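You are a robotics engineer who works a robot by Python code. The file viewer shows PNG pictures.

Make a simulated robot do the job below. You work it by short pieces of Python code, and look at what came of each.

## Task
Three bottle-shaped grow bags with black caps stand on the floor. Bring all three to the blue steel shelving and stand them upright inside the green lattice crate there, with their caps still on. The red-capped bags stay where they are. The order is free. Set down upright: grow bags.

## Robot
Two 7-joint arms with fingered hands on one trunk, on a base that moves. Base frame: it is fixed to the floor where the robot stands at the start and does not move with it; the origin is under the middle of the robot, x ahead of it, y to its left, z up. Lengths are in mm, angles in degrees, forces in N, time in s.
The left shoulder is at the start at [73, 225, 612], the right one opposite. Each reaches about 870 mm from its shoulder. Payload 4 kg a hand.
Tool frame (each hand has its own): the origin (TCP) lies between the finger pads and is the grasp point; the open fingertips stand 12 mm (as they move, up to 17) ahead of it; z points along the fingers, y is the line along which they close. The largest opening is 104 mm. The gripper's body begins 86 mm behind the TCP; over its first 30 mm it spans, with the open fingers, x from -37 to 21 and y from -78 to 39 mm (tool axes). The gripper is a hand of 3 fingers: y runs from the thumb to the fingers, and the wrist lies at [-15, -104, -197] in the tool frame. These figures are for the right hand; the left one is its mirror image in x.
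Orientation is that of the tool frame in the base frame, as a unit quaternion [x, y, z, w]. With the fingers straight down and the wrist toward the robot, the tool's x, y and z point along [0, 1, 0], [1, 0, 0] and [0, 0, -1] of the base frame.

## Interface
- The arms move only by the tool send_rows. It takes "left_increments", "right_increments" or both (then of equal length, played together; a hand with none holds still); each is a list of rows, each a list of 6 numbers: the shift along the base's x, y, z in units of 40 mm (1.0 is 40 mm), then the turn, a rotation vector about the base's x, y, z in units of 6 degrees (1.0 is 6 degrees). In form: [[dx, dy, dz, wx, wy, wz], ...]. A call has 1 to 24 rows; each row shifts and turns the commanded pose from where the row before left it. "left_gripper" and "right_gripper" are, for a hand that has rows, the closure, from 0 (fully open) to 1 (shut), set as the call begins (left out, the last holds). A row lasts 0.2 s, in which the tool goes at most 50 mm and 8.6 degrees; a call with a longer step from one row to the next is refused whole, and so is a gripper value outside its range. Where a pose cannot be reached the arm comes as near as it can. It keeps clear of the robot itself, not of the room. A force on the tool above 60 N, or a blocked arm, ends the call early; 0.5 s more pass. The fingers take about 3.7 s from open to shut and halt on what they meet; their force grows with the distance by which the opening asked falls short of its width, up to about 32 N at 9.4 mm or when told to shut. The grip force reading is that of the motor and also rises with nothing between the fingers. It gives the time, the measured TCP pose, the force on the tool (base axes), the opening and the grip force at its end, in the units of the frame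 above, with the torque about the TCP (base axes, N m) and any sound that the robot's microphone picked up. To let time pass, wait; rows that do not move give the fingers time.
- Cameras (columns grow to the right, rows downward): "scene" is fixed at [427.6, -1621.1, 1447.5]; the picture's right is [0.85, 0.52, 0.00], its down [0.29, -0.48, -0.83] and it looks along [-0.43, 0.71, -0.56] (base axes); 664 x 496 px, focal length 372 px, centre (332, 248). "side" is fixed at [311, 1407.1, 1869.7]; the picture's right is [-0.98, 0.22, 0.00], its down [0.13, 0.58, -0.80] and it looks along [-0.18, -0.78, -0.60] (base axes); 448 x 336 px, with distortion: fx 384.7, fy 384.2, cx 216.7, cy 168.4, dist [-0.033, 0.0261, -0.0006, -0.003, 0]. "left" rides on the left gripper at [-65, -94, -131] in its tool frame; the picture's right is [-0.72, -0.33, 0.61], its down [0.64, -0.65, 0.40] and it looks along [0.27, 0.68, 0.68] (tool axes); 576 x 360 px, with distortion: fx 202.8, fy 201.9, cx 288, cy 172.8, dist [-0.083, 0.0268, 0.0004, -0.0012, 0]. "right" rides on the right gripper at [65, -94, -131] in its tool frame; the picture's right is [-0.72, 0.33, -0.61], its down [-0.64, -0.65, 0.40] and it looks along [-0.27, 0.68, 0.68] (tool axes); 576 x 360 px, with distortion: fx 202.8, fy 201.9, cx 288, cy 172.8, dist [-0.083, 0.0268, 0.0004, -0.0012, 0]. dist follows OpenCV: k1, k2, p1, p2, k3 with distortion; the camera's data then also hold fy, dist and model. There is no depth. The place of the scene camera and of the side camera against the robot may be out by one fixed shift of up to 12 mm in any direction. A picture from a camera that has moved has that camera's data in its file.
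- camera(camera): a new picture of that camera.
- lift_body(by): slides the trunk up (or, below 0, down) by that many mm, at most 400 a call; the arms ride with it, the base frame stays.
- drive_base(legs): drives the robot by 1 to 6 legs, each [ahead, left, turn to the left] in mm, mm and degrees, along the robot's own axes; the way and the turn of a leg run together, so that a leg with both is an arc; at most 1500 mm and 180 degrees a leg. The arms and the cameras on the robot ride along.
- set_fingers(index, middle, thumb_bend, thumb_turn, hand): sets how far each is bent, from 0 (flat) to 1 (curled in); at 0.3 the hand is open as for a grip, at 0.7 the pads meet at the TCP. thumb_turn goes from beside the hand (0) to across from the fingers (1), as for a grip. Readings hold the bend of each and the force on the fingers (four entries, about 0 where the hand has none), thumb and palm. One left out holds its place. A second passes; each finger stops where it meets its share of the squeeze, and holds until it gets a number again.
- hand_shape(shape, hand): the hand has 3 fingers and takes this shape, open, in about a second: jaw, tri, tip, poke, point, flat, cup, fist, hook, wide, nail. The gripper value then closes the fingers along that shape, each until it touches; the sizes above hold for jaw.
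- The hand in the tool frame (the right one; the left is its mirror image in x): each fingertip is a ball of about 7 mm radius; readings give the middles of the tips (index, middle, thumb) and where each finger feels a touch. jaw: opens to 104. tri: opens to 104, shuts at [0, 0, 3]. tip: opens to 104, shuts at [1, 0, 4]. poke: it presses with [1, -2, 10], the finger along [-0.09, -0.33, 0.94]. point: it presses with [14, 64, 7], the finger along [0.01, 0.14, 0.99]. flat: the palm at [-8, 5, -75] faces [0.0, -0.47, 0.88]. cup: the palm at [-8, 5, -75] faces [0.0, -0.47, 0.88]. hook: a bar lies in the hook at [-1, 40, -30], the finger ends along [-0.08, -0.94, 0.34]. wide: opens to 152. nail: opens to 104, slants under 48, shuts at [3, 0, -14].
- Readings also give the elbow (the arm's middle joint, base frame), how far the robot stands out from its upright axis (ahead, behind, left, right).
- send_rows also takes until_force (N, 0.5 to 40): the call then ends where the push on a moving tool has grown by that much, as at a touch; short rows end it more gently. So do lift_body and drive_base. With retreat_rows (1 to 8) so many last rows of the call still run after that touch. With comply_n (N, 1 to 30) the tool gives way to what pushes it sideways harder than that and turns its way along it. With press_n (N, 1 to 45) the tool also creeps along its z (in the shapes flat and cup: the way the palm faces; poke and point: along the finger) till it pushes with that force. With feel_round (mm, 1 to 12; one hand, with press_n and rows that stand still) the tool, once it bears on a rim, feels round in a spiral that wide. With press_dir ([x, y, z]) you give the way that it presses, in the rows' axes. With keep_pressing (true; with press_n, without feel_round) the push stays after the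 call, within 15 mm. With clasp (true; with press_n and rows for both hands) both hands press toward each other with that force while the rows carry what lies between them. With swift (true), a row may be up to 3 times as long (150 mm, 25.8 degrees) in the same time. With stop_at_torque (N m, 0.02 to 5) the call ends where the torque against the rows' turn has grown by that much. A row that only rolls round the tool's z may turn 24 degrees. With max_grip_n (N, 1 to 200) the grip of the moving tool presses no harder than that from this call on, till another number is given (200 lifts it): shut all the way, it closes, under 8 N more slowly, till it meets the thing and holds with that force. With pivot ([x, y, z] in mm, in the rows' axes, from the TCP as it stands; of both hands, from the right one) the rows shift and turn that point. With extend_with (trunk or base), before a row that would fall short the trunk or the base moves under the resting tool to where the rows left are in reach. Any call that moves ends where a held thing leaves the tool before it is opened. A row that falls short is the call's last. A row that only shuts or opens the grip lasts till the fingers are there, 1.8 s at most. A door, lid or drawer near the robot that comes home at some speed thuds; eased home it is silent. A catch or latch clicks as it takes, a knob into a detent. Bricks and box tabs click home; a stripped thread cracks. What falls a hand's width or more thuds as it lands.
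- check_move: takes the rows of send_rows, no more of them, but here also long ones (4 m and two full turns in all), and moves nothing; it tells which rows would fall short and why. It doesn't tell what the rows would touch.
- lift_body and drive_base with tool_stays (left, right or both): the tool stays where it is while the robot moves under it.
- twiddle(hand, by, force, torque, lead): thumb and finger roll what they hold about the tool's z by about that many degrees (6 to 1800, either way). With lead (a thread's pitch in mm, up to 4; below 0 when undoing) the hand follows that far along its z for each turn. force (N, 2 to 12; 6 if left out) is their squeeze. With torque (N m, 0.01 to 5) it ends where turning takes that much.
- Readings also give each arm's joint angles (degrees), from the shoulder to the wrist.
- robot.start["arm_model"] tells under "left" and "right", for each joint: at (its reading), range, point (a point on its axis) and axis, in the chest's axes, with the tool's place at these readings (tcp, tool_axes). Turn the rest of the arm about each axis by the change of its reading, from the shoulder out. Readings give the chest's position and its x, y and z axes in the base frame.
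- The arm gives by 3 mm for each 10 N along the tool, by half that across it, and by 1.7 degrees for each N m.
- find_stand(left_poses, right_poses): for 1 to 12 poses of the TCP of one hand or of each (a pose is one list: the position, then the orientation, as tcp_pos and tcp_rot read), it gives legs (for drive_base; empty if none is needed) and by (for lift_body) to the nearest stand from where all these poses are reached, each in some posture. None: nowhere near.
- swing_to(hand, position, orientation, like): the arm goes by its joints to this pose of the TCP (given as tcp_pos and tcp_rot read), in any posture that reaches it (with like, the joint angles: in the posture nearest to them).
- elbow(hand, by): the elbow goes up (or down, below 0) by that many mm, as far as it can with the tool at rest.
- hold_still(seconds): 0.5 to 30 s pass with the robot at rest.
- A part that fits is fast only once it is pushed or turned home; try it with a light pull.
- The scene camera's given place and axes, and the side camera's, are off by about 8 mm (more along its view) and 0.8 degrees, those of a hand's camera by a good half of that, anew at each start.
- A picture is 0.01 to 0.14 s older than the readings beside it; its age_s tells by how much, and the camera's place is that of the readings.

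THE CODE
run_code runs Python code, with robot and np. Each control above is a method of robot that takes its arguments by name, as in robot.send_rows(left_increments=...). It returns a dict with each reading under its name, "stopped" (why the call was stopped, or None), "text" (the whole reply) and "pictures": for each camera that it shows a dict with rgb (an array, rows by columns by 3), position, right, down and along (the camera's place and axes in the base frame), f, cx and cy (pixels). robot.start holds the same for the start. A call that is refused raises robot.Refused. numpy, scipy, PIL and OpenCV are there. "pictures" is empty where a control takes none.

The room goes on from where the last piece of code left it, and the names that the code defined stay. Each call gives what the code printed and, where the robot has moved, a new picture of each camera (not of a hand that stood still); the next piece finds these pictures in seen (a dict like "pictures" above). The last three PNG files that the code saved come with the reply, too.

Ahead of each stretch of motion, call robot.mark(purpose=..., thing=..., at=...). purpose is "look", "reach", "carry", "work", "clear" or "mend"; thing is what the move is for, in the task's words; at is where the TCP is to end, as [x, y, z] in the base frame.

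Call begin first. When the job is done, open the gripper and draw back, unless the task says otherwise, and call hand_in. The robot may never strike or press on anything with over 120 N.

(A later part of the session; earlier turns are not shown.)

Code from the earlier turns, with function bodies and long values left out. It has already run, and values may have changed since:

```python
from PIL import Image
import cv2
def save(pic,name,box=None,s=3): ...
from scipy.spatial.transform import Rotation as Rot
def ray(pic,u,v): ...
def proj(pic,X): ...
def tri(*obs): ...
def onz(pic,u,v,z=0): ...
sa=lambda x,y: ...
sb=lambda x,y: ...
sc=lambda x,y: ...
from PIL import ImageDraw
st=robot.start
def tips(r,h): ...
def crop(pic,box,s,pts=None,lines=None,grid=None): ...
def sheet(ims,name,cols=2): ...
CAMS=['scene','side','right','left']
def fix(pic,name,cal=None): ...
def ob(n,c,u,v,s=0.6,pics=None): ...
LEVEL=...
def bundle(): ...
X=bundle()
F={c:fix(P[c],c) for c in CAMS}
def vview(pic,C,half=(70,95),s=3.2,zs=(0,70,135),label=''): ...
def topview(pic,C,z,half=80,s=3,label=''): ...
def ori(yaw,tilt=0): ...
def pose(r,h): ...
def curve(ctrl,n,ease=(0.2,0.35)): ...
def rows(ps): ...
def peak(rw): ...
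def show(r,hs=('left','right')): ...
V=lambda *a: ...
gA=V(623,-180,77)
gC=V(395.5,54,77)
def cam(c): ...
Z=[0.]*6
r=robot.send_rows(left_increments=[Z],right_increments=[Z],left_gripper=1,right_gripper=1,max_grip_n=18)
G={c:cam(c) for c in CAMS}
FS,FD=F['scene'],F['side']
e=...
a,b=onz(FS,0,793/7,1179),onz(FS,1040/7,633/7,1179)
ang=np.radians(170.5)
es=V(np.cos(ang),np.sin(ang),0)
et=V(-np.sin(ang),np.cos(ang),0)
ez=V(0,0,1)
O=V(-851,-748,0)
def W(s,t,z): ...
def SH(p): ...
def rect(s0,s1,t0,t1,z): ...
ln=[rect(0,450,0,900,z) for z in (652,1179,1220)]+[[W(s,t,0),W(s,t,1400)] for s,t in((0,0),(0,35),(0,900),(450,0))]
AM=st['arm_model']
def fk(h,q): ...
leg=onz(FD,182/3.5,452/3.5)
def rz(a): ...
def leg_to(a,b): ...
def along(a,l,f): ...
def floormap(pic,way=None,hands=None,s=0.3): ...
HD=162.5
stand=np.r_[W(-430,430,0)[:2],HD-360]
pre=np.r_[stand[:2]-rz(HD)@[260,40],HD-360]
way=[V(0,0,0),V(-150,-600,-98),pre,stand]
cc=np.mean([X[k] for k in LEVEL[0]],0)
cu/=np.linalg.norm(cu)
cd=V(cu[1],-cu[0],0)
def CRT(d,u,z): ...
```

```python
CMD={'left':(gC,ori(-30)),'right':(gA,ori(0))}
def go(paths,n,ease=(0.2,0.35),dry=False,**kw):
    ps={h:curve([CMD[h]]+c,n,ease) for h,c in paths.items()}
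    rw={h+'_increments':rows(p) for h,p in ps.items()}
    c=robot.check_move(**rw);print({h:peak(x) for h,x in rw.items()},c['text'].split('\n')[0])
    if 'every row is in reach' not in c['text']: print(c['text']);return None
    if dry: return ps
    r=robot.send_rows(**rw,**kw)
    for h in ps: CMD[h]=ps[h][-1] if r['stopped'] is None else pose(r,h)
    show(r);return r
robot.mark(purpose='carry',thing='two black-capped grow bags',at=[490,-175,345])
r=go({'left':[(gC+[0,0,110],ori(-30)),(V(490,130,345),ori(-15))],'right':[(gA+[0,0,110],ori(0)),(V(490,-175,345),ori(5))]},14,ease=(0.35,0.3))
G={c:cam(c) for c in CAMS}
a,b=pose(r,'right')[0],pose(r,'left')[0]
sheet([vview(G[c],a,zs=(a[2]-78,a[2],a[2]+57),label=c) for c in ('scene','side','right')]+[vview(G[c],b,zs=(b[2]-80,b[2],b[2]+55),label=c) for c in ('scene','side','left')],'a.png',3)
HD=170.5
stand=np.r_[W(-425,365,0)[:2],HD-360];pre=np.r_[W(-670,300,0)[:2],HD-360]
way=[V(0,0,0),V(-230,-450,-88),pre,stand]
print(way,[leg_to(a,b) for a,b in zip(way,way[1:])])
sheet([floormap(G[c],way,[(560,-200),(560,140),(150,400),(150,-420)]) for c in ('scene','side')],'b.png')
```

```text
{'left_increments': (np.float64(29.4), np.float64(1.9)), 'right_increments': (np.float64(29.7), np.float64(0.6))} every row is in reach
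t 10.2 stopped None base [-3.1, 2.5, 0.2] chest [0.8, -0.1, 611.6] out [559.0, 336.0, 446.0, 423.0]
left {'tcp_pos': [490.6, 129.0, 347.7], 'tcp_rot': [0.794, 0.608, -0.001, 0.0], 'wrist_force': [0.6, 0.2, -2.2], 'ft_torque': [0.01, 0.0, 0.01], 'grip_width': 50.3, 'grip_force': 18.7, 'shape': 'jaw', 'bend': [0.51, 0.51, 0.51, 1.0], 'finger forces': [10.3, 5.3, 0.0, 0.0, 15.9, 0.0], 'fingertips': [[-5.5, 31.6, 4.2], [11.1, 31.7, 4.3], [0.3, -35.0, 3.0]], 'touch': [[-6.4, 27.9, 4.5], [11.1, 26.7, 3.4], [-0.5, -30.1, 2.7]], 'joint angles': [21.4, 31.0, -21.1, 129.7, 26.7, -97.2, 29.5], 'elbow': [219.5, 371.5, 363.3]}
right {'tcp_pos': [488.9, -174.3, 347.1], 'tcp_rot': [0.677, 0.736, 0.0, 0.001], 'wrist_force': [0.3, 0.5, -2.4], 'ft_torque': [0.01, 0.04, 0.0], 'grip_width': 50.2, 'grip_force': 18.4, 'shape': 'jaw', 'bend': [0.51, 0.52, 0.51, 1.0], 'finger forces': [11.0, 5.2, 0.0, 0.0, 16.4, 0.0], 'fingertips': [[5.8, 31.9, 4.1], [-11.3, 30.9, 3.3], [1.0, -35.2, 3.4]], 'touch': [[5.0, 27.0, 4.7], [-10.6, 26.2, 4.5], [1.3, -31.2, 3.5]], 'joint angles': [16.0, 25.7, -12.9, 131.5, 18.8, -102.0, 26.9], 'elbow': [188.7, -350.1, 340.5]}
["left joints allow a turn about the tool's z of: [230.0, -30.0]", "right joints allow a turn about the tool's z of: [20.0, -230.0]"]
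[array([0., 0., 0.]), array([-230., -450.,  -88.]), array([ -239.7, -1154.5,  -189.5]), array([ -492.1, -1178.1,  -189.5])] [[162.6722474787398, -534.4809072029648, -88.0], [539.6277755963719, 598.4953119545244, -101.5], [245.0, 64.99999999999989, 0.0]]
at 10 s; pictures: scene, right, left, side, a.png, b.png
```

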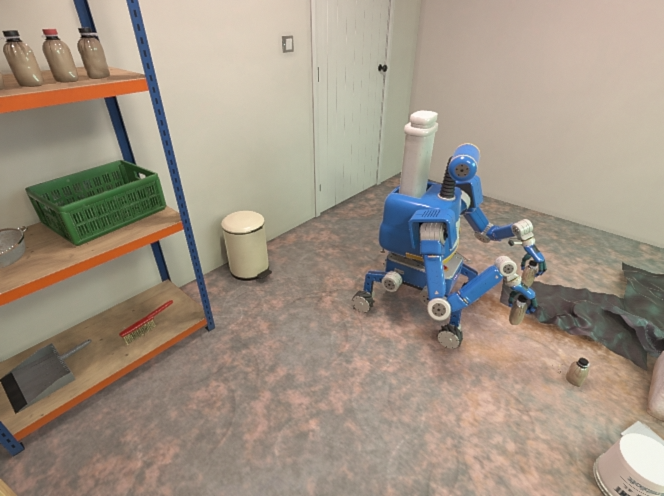

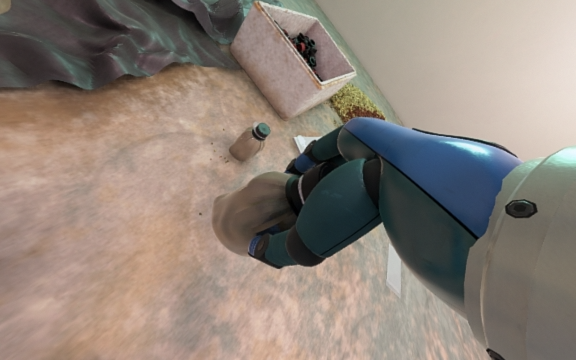

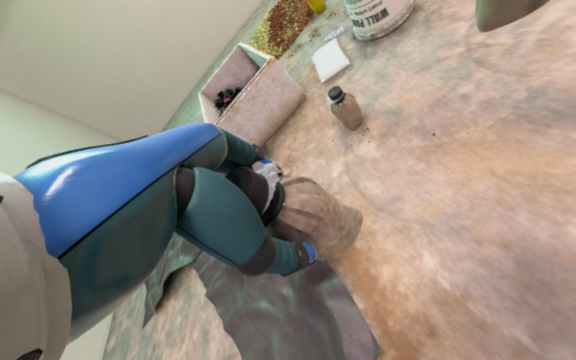

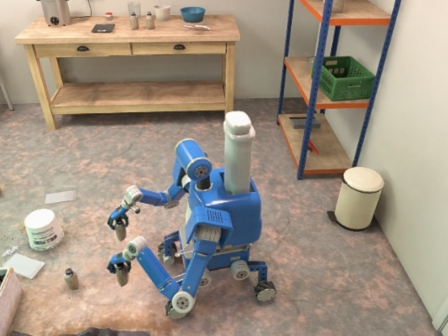

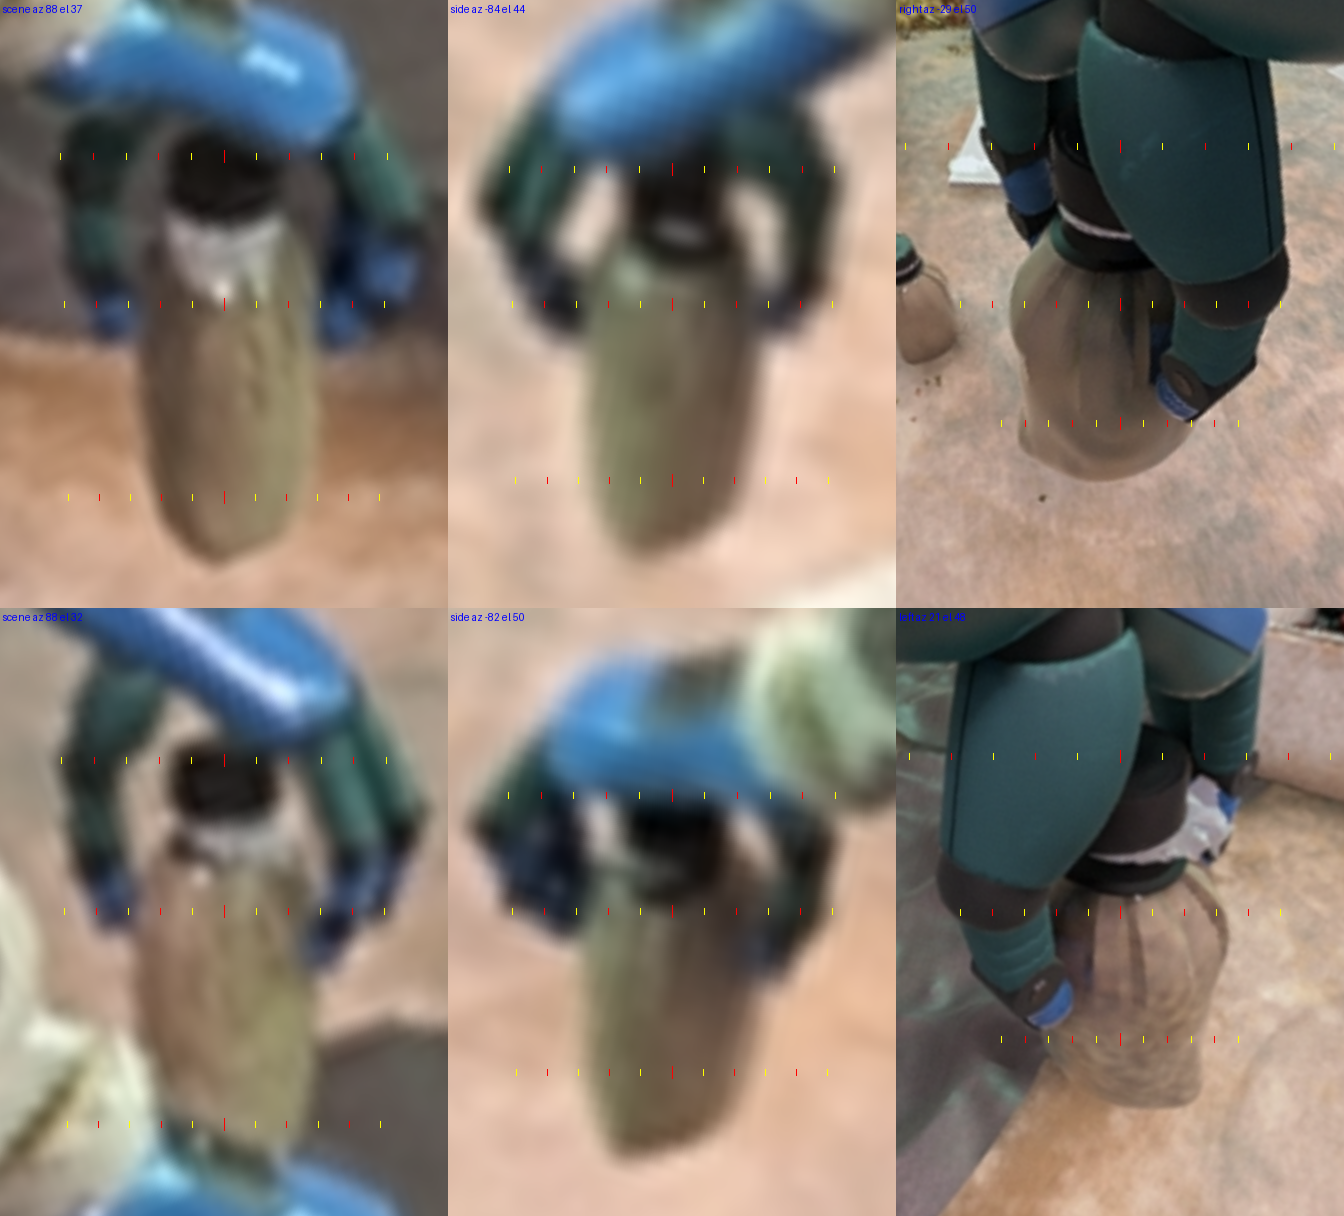

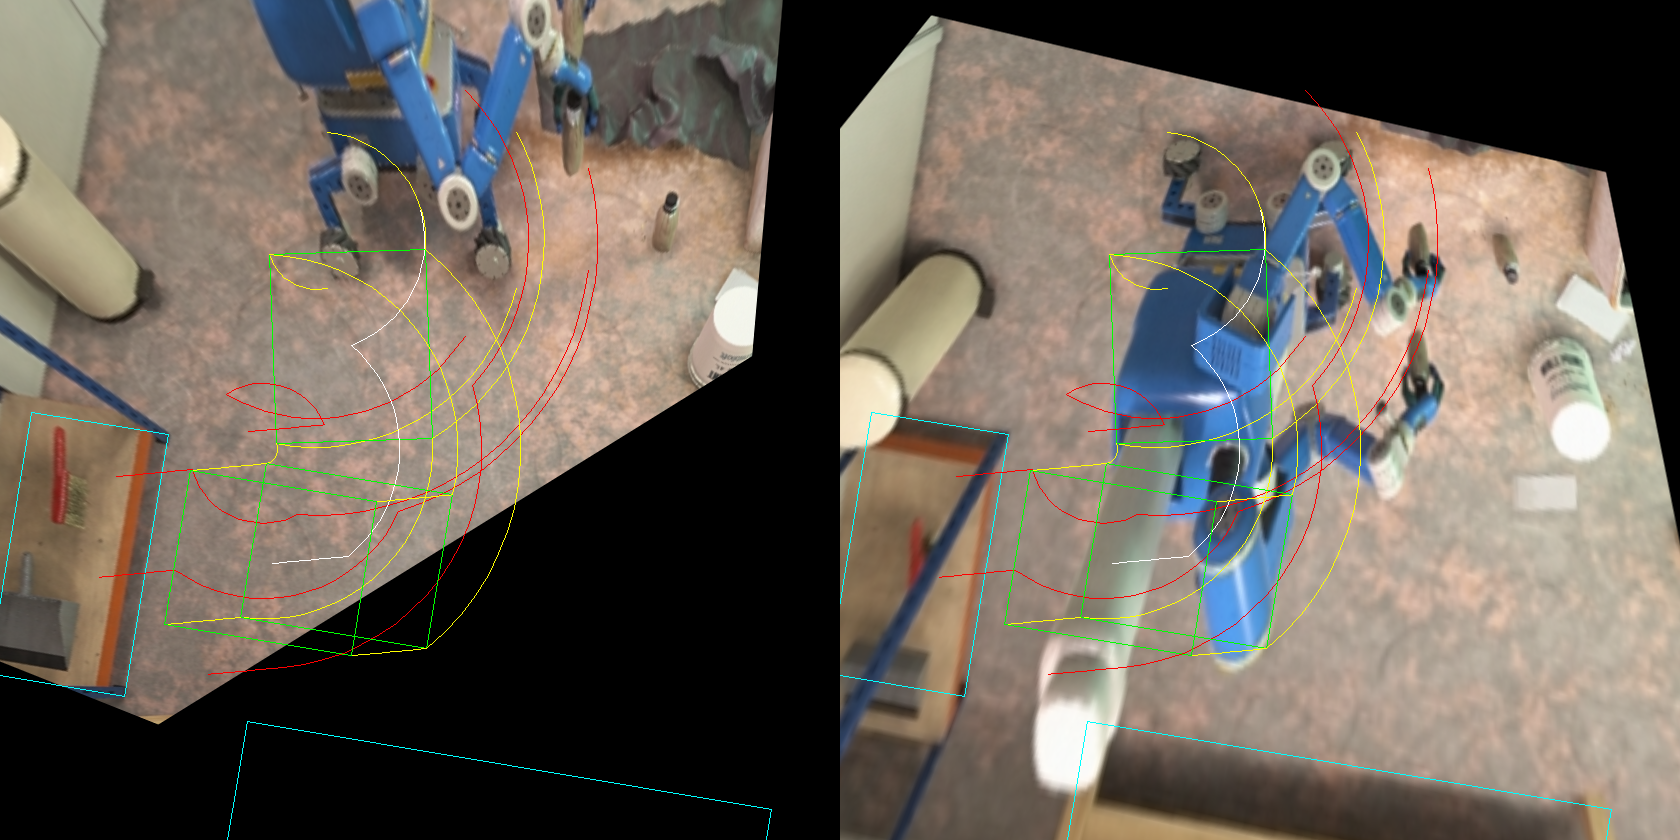

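```python
def base(r):
    a=np.array(r['chest axes'])[0];return V(*r['chest position'][:2],np.degrees(np.arctan2(a[1],a[0])))
def sync(r):
    for h in ('left','right'): CMD[h]=pose(r,h)
def brief(r): print(r['t'],r['stopped'],r['robot x, y, heading'],base(r),[(r[h+'_tcp_pos'],r[h+'_grip_width'],r[h+'_finger forces']) for h in ('left','right')])
robot.mark(purpose='carry',thing='two black-capped grow bags to the shelving',at=W(-180,125,935).tolist())
for by in (400,185):
    r=robot.lift_body(by=by);brief(r)
    assert r['stopped'] is None
mid=V(-70,-540,-72)
r=robot.drive_base(legs=[leg_to(V(0,0,0),mid)]);brief(r)
b=base(r)
if r['stopped'] is None and np.linalg.norm(b[:2]-mid[:2])<80:
    r=robot.drive_base(legs=[leg_to(b,pre)])
show(r);sync(r);print(SH(np.r_[base(r)[:2],0]),base(r))
```

```text
15.7 None [-3.1, 2.5, 0.2] [ 2.2 -0.1  0. ] [([491.6, 130.3, 747.2], 49.7, [10.3, 5.4, 0.0, 0.0, 16.1, 0.0]), ([488.6, -176.6, 747.1], 49.7, [10.8, 5.3, 0.0, 0.0, 16.4, 0.0])]
18.6 None [-3.1, 2.5, 0.2] [4.  0.1 0. ] [([490.8, 130.5, 930.7], 49.7, [10.4, 5.4, 0.1, 0.0, 16.1, 0.1]), ([489.3, -175.9, 931.4], 49.6, [10.8, 5.5, 0.0, 0.1, 16.5, 0.0])]
22.6 None [-55.5, -535.7, -70.9] [ -55.3 -535.9  -70.9] [([226.6, -955.4, 932.4], 49.0, [11.0, 5.9, 0.1, 0.1, 17.0, 0.0]), ([-62.7, -1054.7, 932.0], 49.3, [10.5, 5.9, 0.1, 0.0, 16.1, 0.1])]
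t 27.8 stopped None base [-213.3, -1157.7, 173.6] chest [-215.7, -1155.9, 1195.8] out [561.0, 345.0, 449.0, 423.0]
left {'tcp_pos': [-715.3, -1230.8, 932.5], 'tcp_rot': [-0.562, 0.827, -0.002, 0.0], 'wrist_force': [-0.9, -0.2, -2.6], 'ft_torque': [-0.02, -0.01, -0.03], 'grip_width': 49.0, 'grip_force': 17.6, 'shape': 'jaw', 'bend': [0.5, 0.51, 0.54, 1.0], 'finger forces': [11.0, 6.0, 0.0, 0.0, 16.9, 0.0], 'fingertips': [[-7.0, 32.8, 3.6], [11.1, 31.7, 4.3], [0.3, -33.7, 2.8]], 'touch': [[-6.4, 27.5, 4.1], [10.0, 28.6, 4.0], [-1.0, -28.6, 2.7]], 'joint angles': [21.5, 31.5, -21.4, 129.9, 26.9, -97.0, 30.0], 'elbow': [-468.4, -1503.6, 954.7]}
right {'tcp_pos': [-680.0, -927.0, 933.1], 'tcp_rot': [-0.698, 0.716, 0.001, 0.002], 'wrist_force': [-0.3, -0.2, -3.1], 'ft_torque': [0.0, 0.02, 0.01], 'grip_width': 49.3, 'grip_force': 17.6, 'shape': 'jaw', 'bend': [0.51, 0.51, 0.51, 1.0], 'finger forces': [10.4, 5.9, 0.0, 0.0, 16.1, 0.0], 'fingertips': [[6.0, 31.9, 4.3], [-9.7, 31.4, 3.8], [0.0, -35.7, 3.1]], 'touch': [[5.1, 27.5, 4.1], [-9.0, 26.4, 3.1], [0.3, -30.0, 3.0]], 'joint angles': [15.9, 25.8, -12.9, 131.7, 18.9, -102.1, 26.9], 'elbow': [-361.5, -787.4, 925.2]}
['cut short: leg 1']
[-693.9  297.5    0. ] [ -215.7 -1155.9   173.6]
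at 28 s; pictures: scene, right, left, side
```

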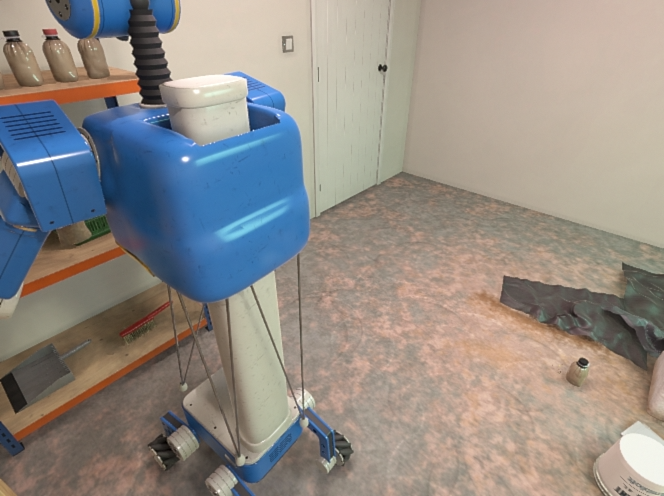

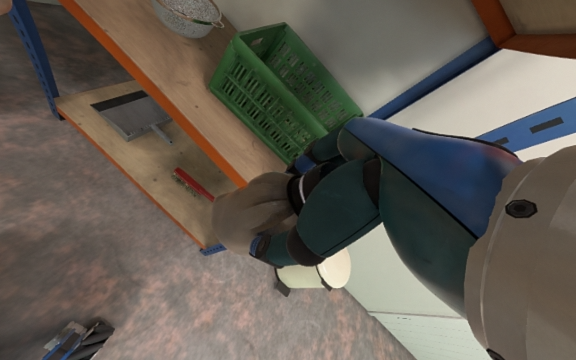

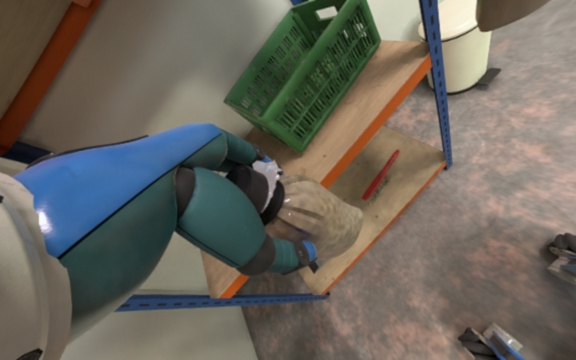

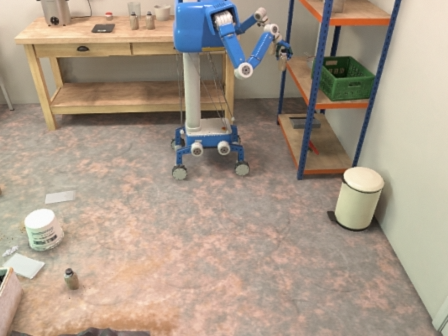

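```python
print(r['text'][-400:])
G={c:fix(seen[c],c) for c in CAMS};raw3=dict(seen);r3=r
def dense(l,n=15): return np.vstack([np.linspace(a,b,n) for a,b in zip(l,l[1:])])
def vis(pic,lines):
    out=[]
    for l in lines:
        l=dense(l);d=l-pic['position'];ok=(d@pic['along'])/np.linalg.norm(d,axis=1)>0.45
        for i in range(len(l)-1):
            if ok[i] and ok[i+1]: out.append(l[i:i+2])
    return out
def crate_lines():
    top=[X[k] for k in LEVEL[0]];bot=[V(p[0],p[1],662) for p in top]
    return [top+top[:1],bot+bot[:1]]+[[a,b] for a,b in zip(top,bot)]
crop(G['right'],(0,0,576,360),3,lines=vis(G['right'],ln+crate_lines())).save('a.png')
crop(G['left'],(0,0,576,360),3,lines=vis(G['left'],ln+crate_lines())).save('b.png')
def joints(r,h):
    pp,_,_=fk(h,r[h+'_joint angles']);return pp@np.array(r['chest axes'])+r['chest position']
crop(G['side'],(150,0,400,190),6,pts=np.vstack([tips(r,'right'),joints(r,'right'),joints(r,'left')[5:]])).save('c.png')
```

```text
0.0, 3.0]]
right_joint angles: [15.9, 25.8, -12.9, 131.7, 18.9, -102.1, 26.9]
right_elbow: [-361.5, -787.4, 925.2]
trunk travel left (down, up): [-612.0, 328.0]
robot x, y, heading: [-213.3, -1157.7, 173.6]
stands out: [561.0, 345.0, 449.0, 423.0]
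chest position: [-215.7, -1155.9, 1195.8]
chest axes: [[-0.9937, 0.1122, -0.0037], [-0.1122, -0.9937, -0.0002], [-0.0037, 0.0002, 1.0]]
cut short: leg 1
at 28 s; pictures: a.png, b.png, c.png
```

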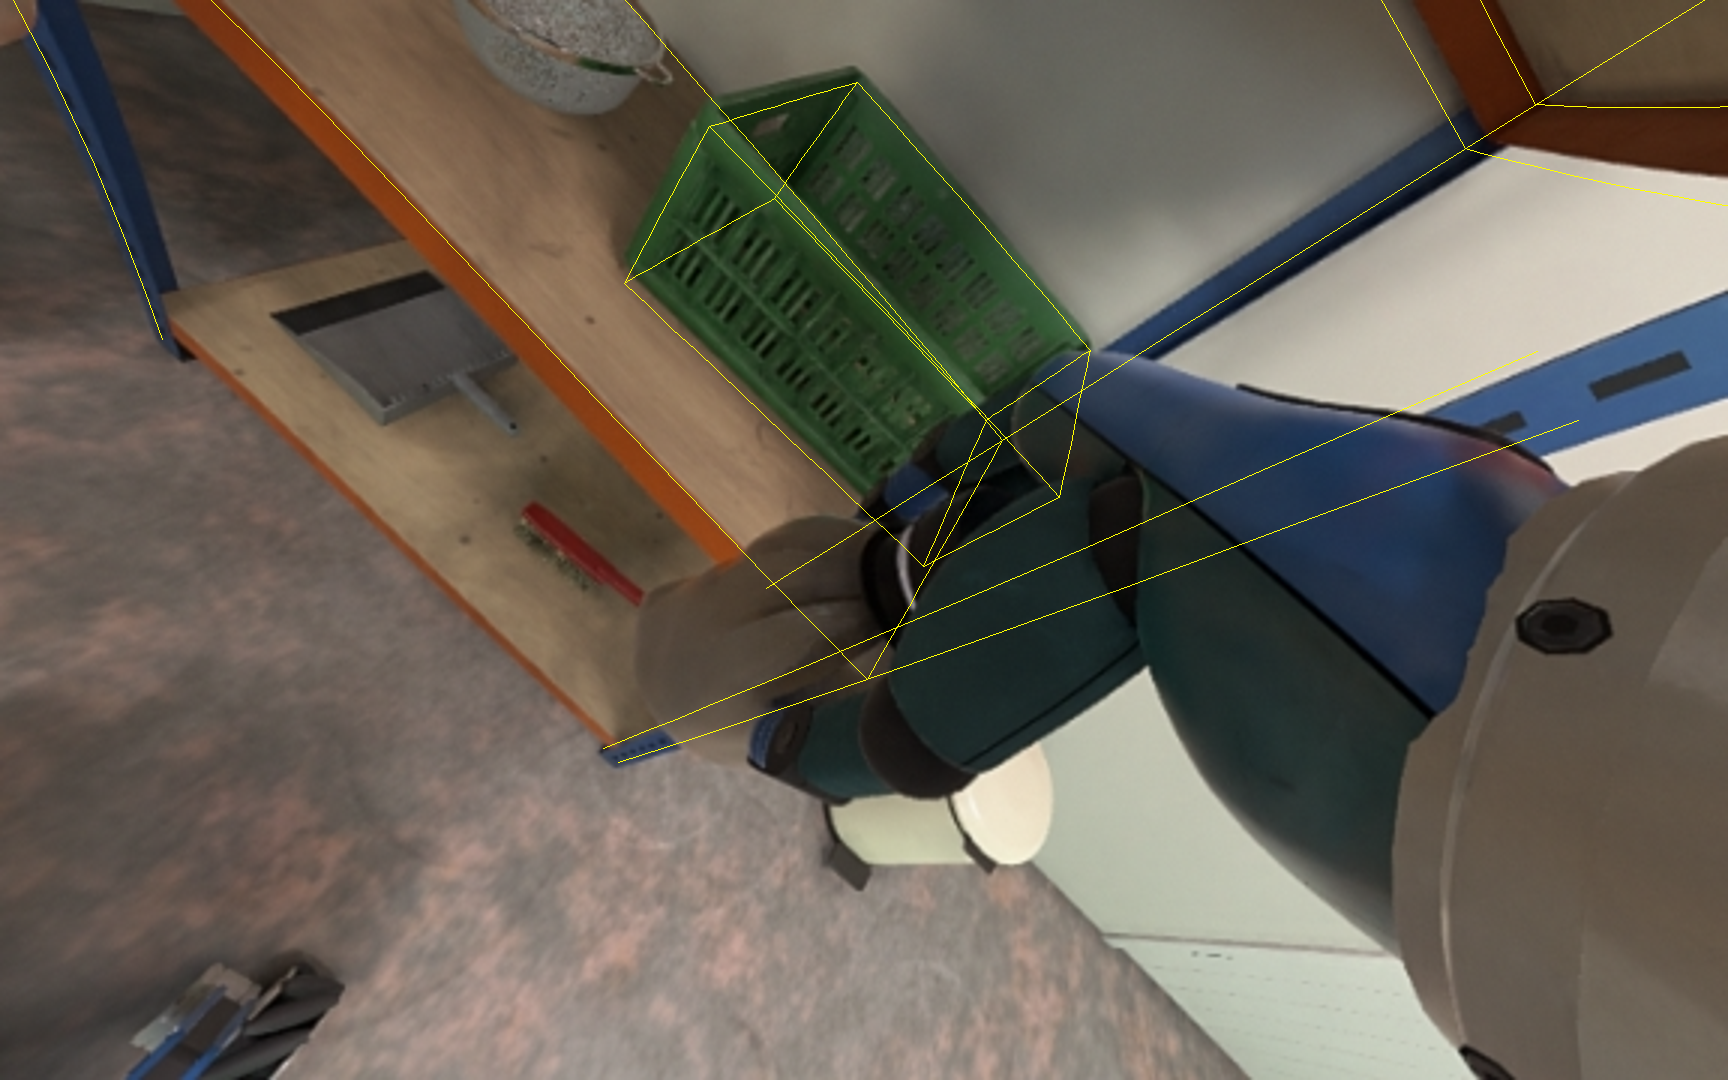

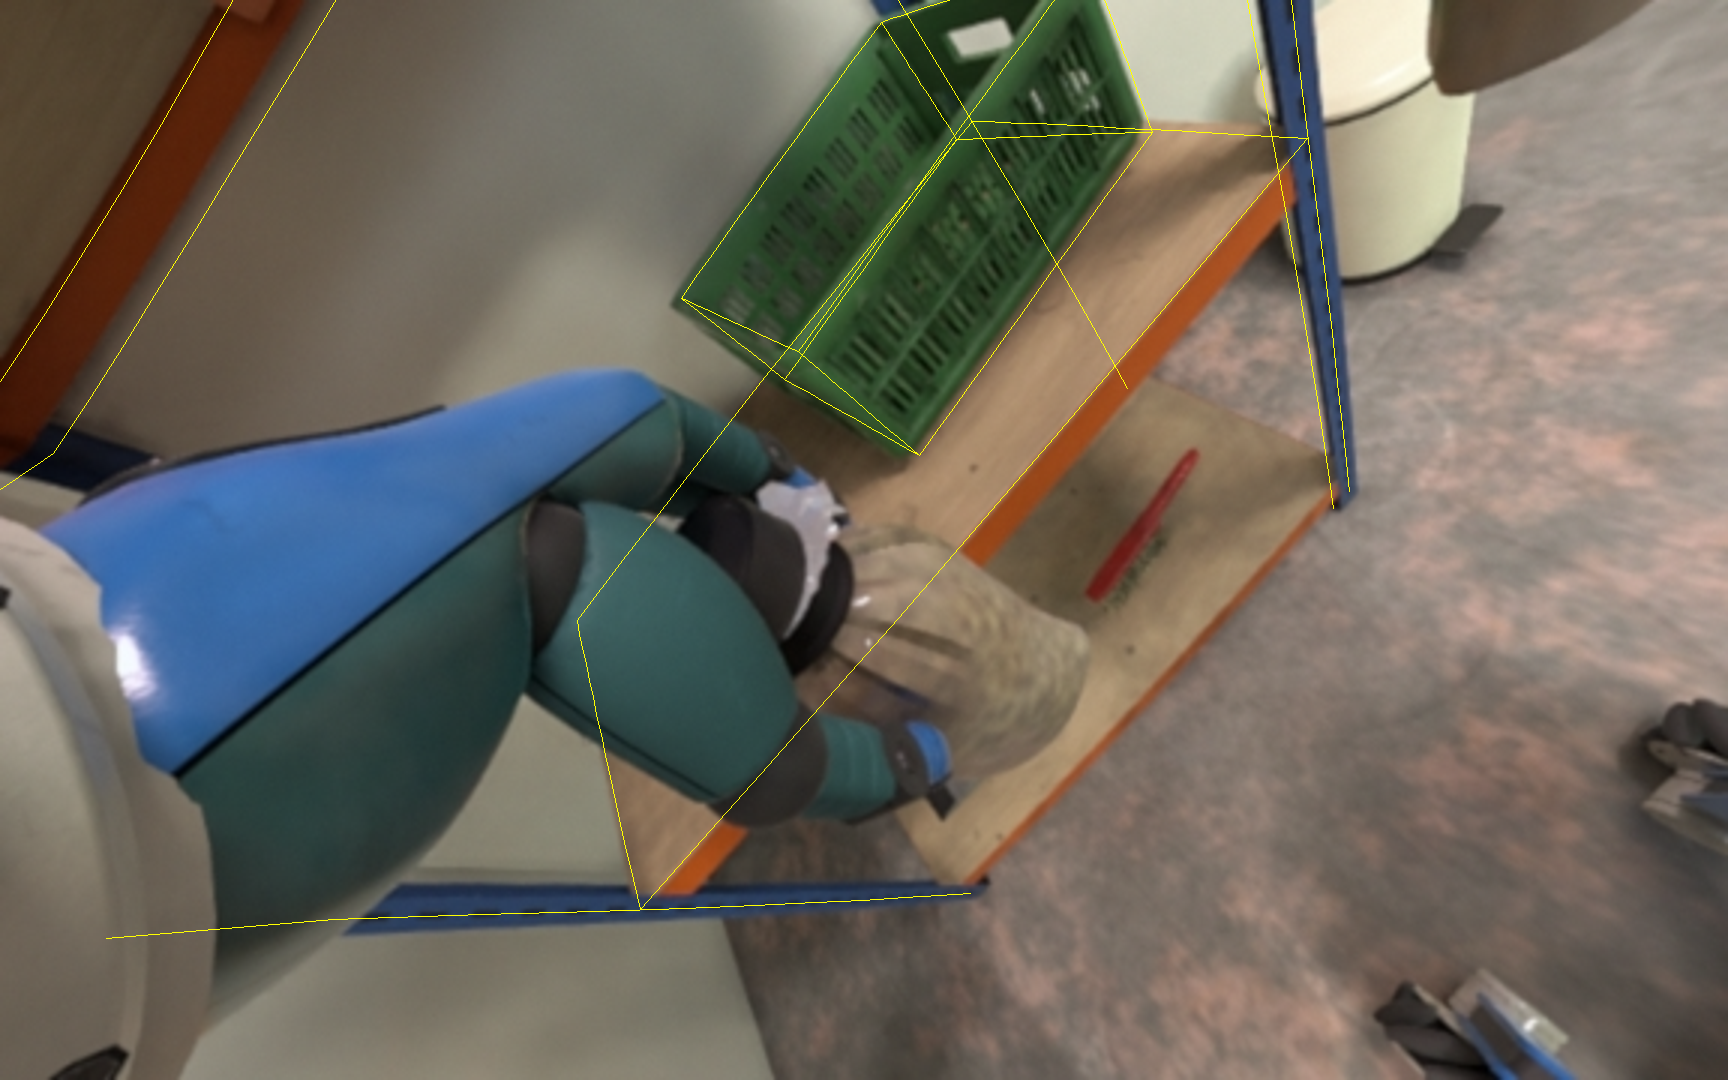

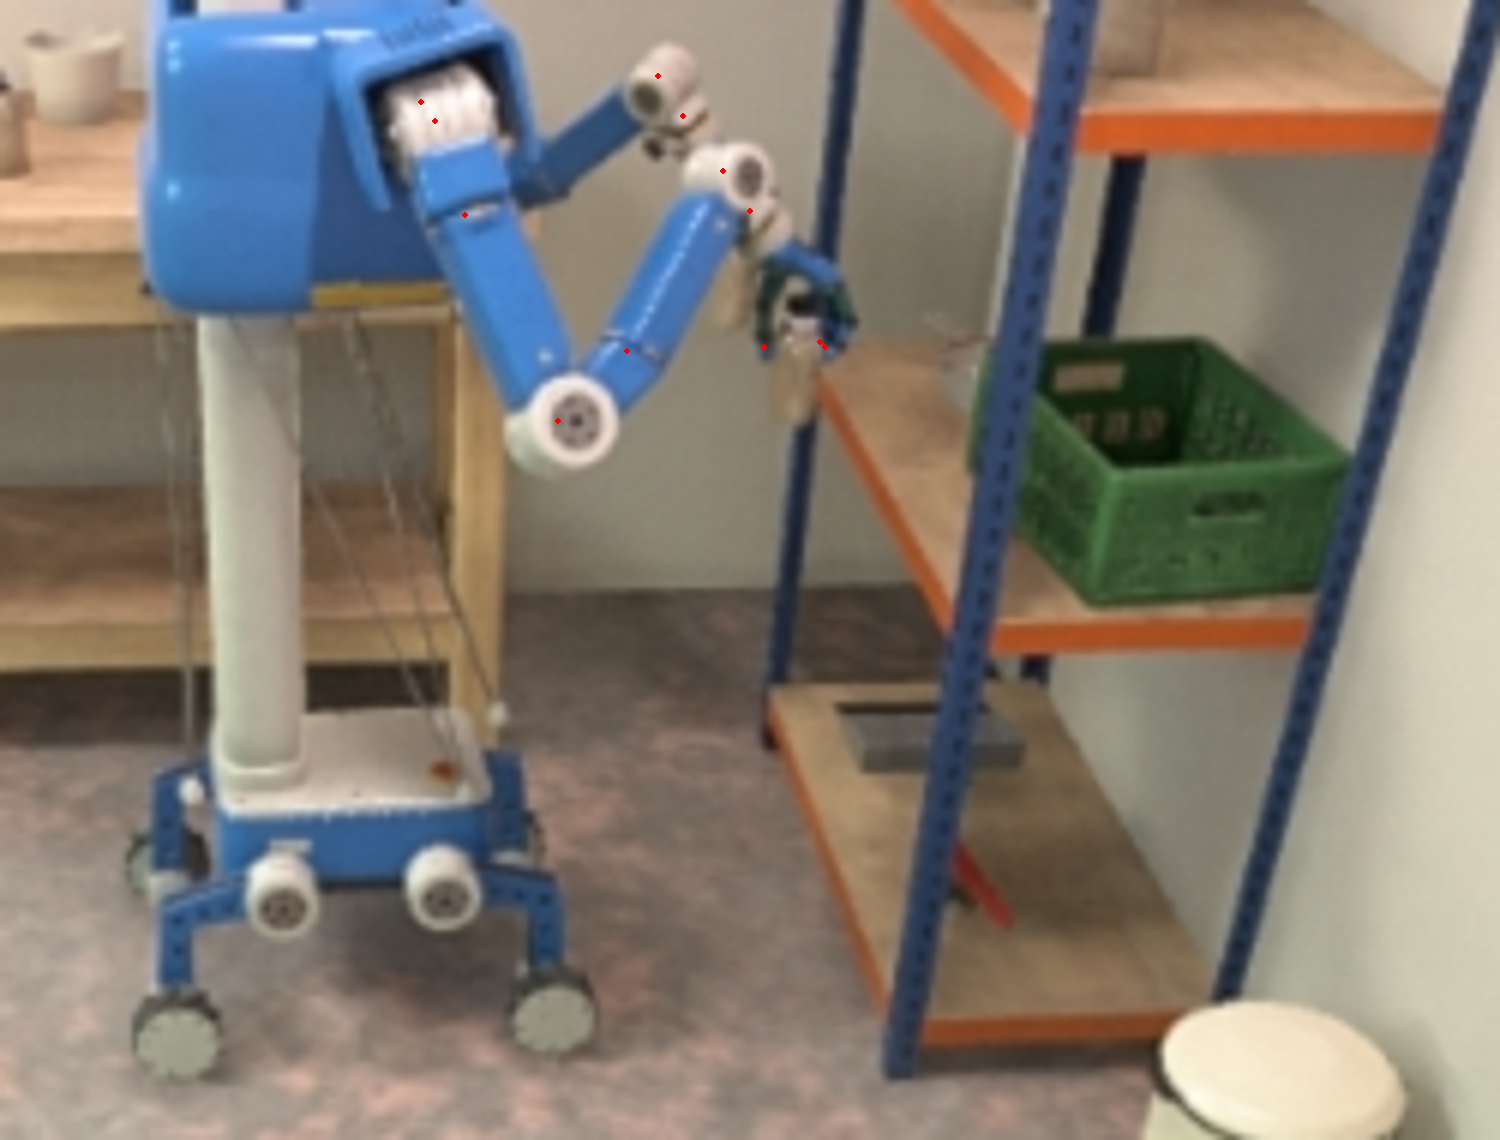

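```python
GR,GL=G['right'],G['left']
sheet([crop(GR,(200,10,310,100),8,grid=10),crop(GL,(215,75,325,165),8,grid=10),crop(GL,(280,0,390,90),8,grid=10),crop(GR,(460,0,570,90),8,grid=10)],'a.png')
for n,a,b in [('spot',(590,320),(973,467)),('top back far',(856,68),(672,303)),('top front far',(708,101),(775,358)),('bot front far',(626,266),(908,460)),('low spot',(465,540),(1130,650))]:
    p,e=tri((GR,a[0]/3,a[1]/3),(GL,b[0]/3,b[1]/3));print(n,p,SH(p),e)
p,e=tri((GR,590/3,320/3),(GL,973/3,467/3),(FS,648/7,140+772/7));print(p,e,onz(FS,648/7,140+772/7,655))
def ons(pic,u,v,s):
    o,d=ray(pic,u,v);return o+d*(s-SH(o)[0])/(d@es)
print('back beam underside',SH(ons(GR,1468/3,108/3,450)),SH(ons(GL,300/3,5/3,450)),SH(ons(GL,50/3,425/3,450)))
```

```text
spot [ -948.4 -1111.4   667. ] [ 36.1 374.5 667. ] [1.3, 1.3]
top back far [-1307.6 -1115.    833.4] [389.8 437.3 833.4] [1.3, 1.3]
top front far [-1026.8 -1134.4   835.5] [109.6 410.1 835.5] [0.0, 0.0]
bot front far [-1023.1 -1130.3   667.1] [106.6 405.5 667.1] [2.8, 2.8]
low spot [ -968.7 -1143.2   102.9] [ 50.9 409.3 102.9] [1.4, 1.4]
[ -945.5 -1109.2   667.1] [3.8, 2.7, 5.8] [ -958.8 -1098.9   655. ]
back beam underside [ 450.    29.  1190.7] [ 450.   432.4 1192.8] [ 450.   872.4 1189. ]
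at 28 s; pictures: a.png
```

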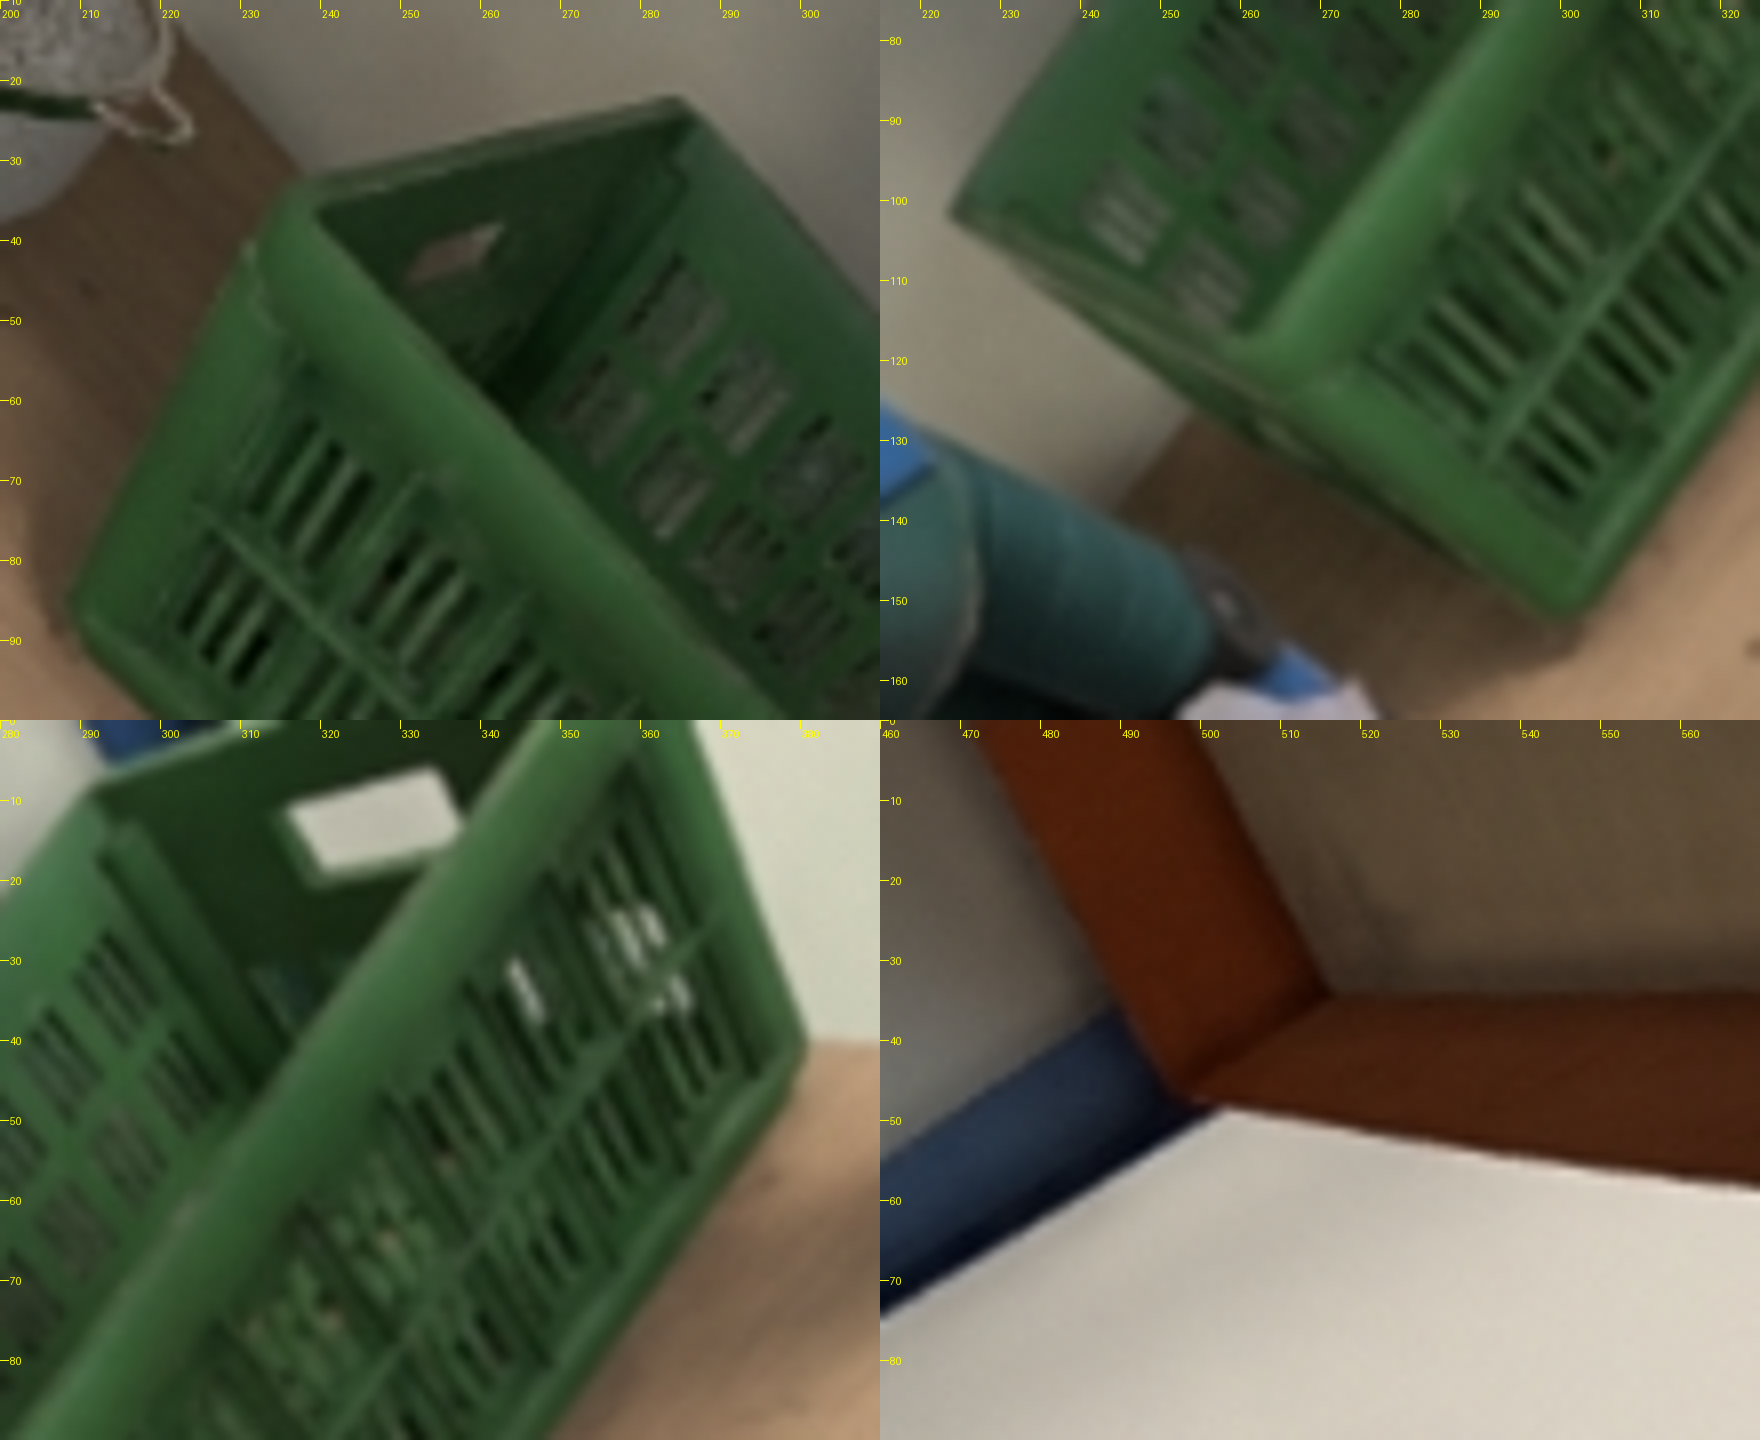

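```python
cc=cc+5*es+8*et
stand=np.r_[W(-428,368,0)[:2],170.5]
robot.mark(purpose='carry',thing='two black-capped grow bags to the shelving',at=W(62,193,933).tolist())
l=leg_to(base(r),stand);print(l)
r=robot.drive_base(legs=[l]);show(r);sync(r);print(SH(np.r_[base(r)[:2],0]),base(r))
def crate_lines():
    top=[CRT(d,u,835) for d,u in((-148,-198),(148,-198),(148,198),(-148,198))];bot=[V(p[0],p[1],667) for p in top]
    return [top+top[:1],bot+bot[:1]]+[[a,b] for a,b in zip(top,bot)]
ln=[rect(0,450,0,900,z) for z in (665,1188)]+[[W(s,t,0),W(s,t,1400)] for s,t in((0,0),(0,35),(0,900),(450,0))]
def look(r):
    G={c:cam(c) for c in CAMS}
    crop(G['right'],(0,0,576,360),2.5,lines=vis(G['right'],ln+crate_lines())).save('a.png')
    crop(G['left'],(0,0,576,360),2.5,lines=vis(G['left'],ln+crate_lines())).save('b.png')
    crop(G['side'],(230,0,400,120),7,pts=np.vstack([tips(r,'right'),joints(r,'right'),joints(r,'left')[5:]])).save('c.png')
    for h in ('left','right'): print(h,'tcp',SH(pose(r,h)[0]),'wrist',SH(joints(r,h)[5]),'elbow',SH(joints(r,h)[3]))
    return G
G=look(r)
```

```text
[267.729674162082, 63.436136435622444, -3.0579407616060337]
t 30.4 stopped None base [-492.8, -1182.4, 170.5] chest [-495.9, -1181.9, 1195.6] out [560.0, 336.0, 449.0, 423.0]
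left {'tcp_pos': [-998.0, -1232.4, 931.5], 'tcp_rot': [-0.541, 0.841, -0.001, 0.0], 'wrist_force': [0.4, 0.1, -3.3], 'ft_torque': [0.02, 0.02, -0.01], 'grip_width': 49.0, 'grip_force': 18.1, 'shape': 'jaw', 'bend': [0.5, 0.51, 0.54, 1.0], 'finger forces': [10.8, 5.8, 0.1, 0.0, 16.9, 0.0], 'fingertips': [[-7.0, 32.8, 3.6], [11.1, 31.7, 4.3], [0.3, -33.7, 2.8]], 'touch': [[-5.5, 28.1, 4.0], [10.2, 29.1, 4.3], [-1.0, -28.3, 3.0]], 'joint angles': [21.5, 31.5, -21.3, 129.9, 26.9, -97.0, 29.9], 'elbow': [-771.5, -1519.6, 951.5]}
right {'tcp_pos': [-949.0, -931.1, 933.1], 'tcp_rot': [-0.679, 0.735, 0.002, 0.0], 'wrist_force': [-1.0, 0.2, -1.6], 'ft_torque': [0.0, 0.03, 0.03], 'grip_width': 49.2, 'grip_force': 17.9, 'shape': 'jaw', 'bend': [0.51, 0.51, 0.51, 1.0], 'finger forces': [10.2, 6.2, 0.1, 0.1, 16.2, 0.0], 'fingertips': [[6.0, 31.9, 4.3], [-11.4, 31.1, 4.0], [1.5, -35.2, 3.1]], 'touch': [[4.2, 27.2, 4.1], [-10.1, 26.6, 3.8], [-0.4, -29.7, 2.8]], 'joint angles': [15.9, 25.8, -12.9, 131.6, 18.9, -102.1, 26.9], 'elbow': [-625.1, -805.7, 924.4]}
[]
[-421.8  369.3    0. ] [ -495.9 -1181.9   170.6]
left tcp [ 65.  502.  931.5] wrist [ -31.7  542.7 1131.1] elbow [-205.7  743.   949.7]
right tcp [ 66.4 196.8 933.1] wrist [ -37.9  171.6 1130.9] elbow [-231.5   17.9  925.5]
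at 30 s; pictures: scene, right, left, side, a.png, b.png, c.png
```

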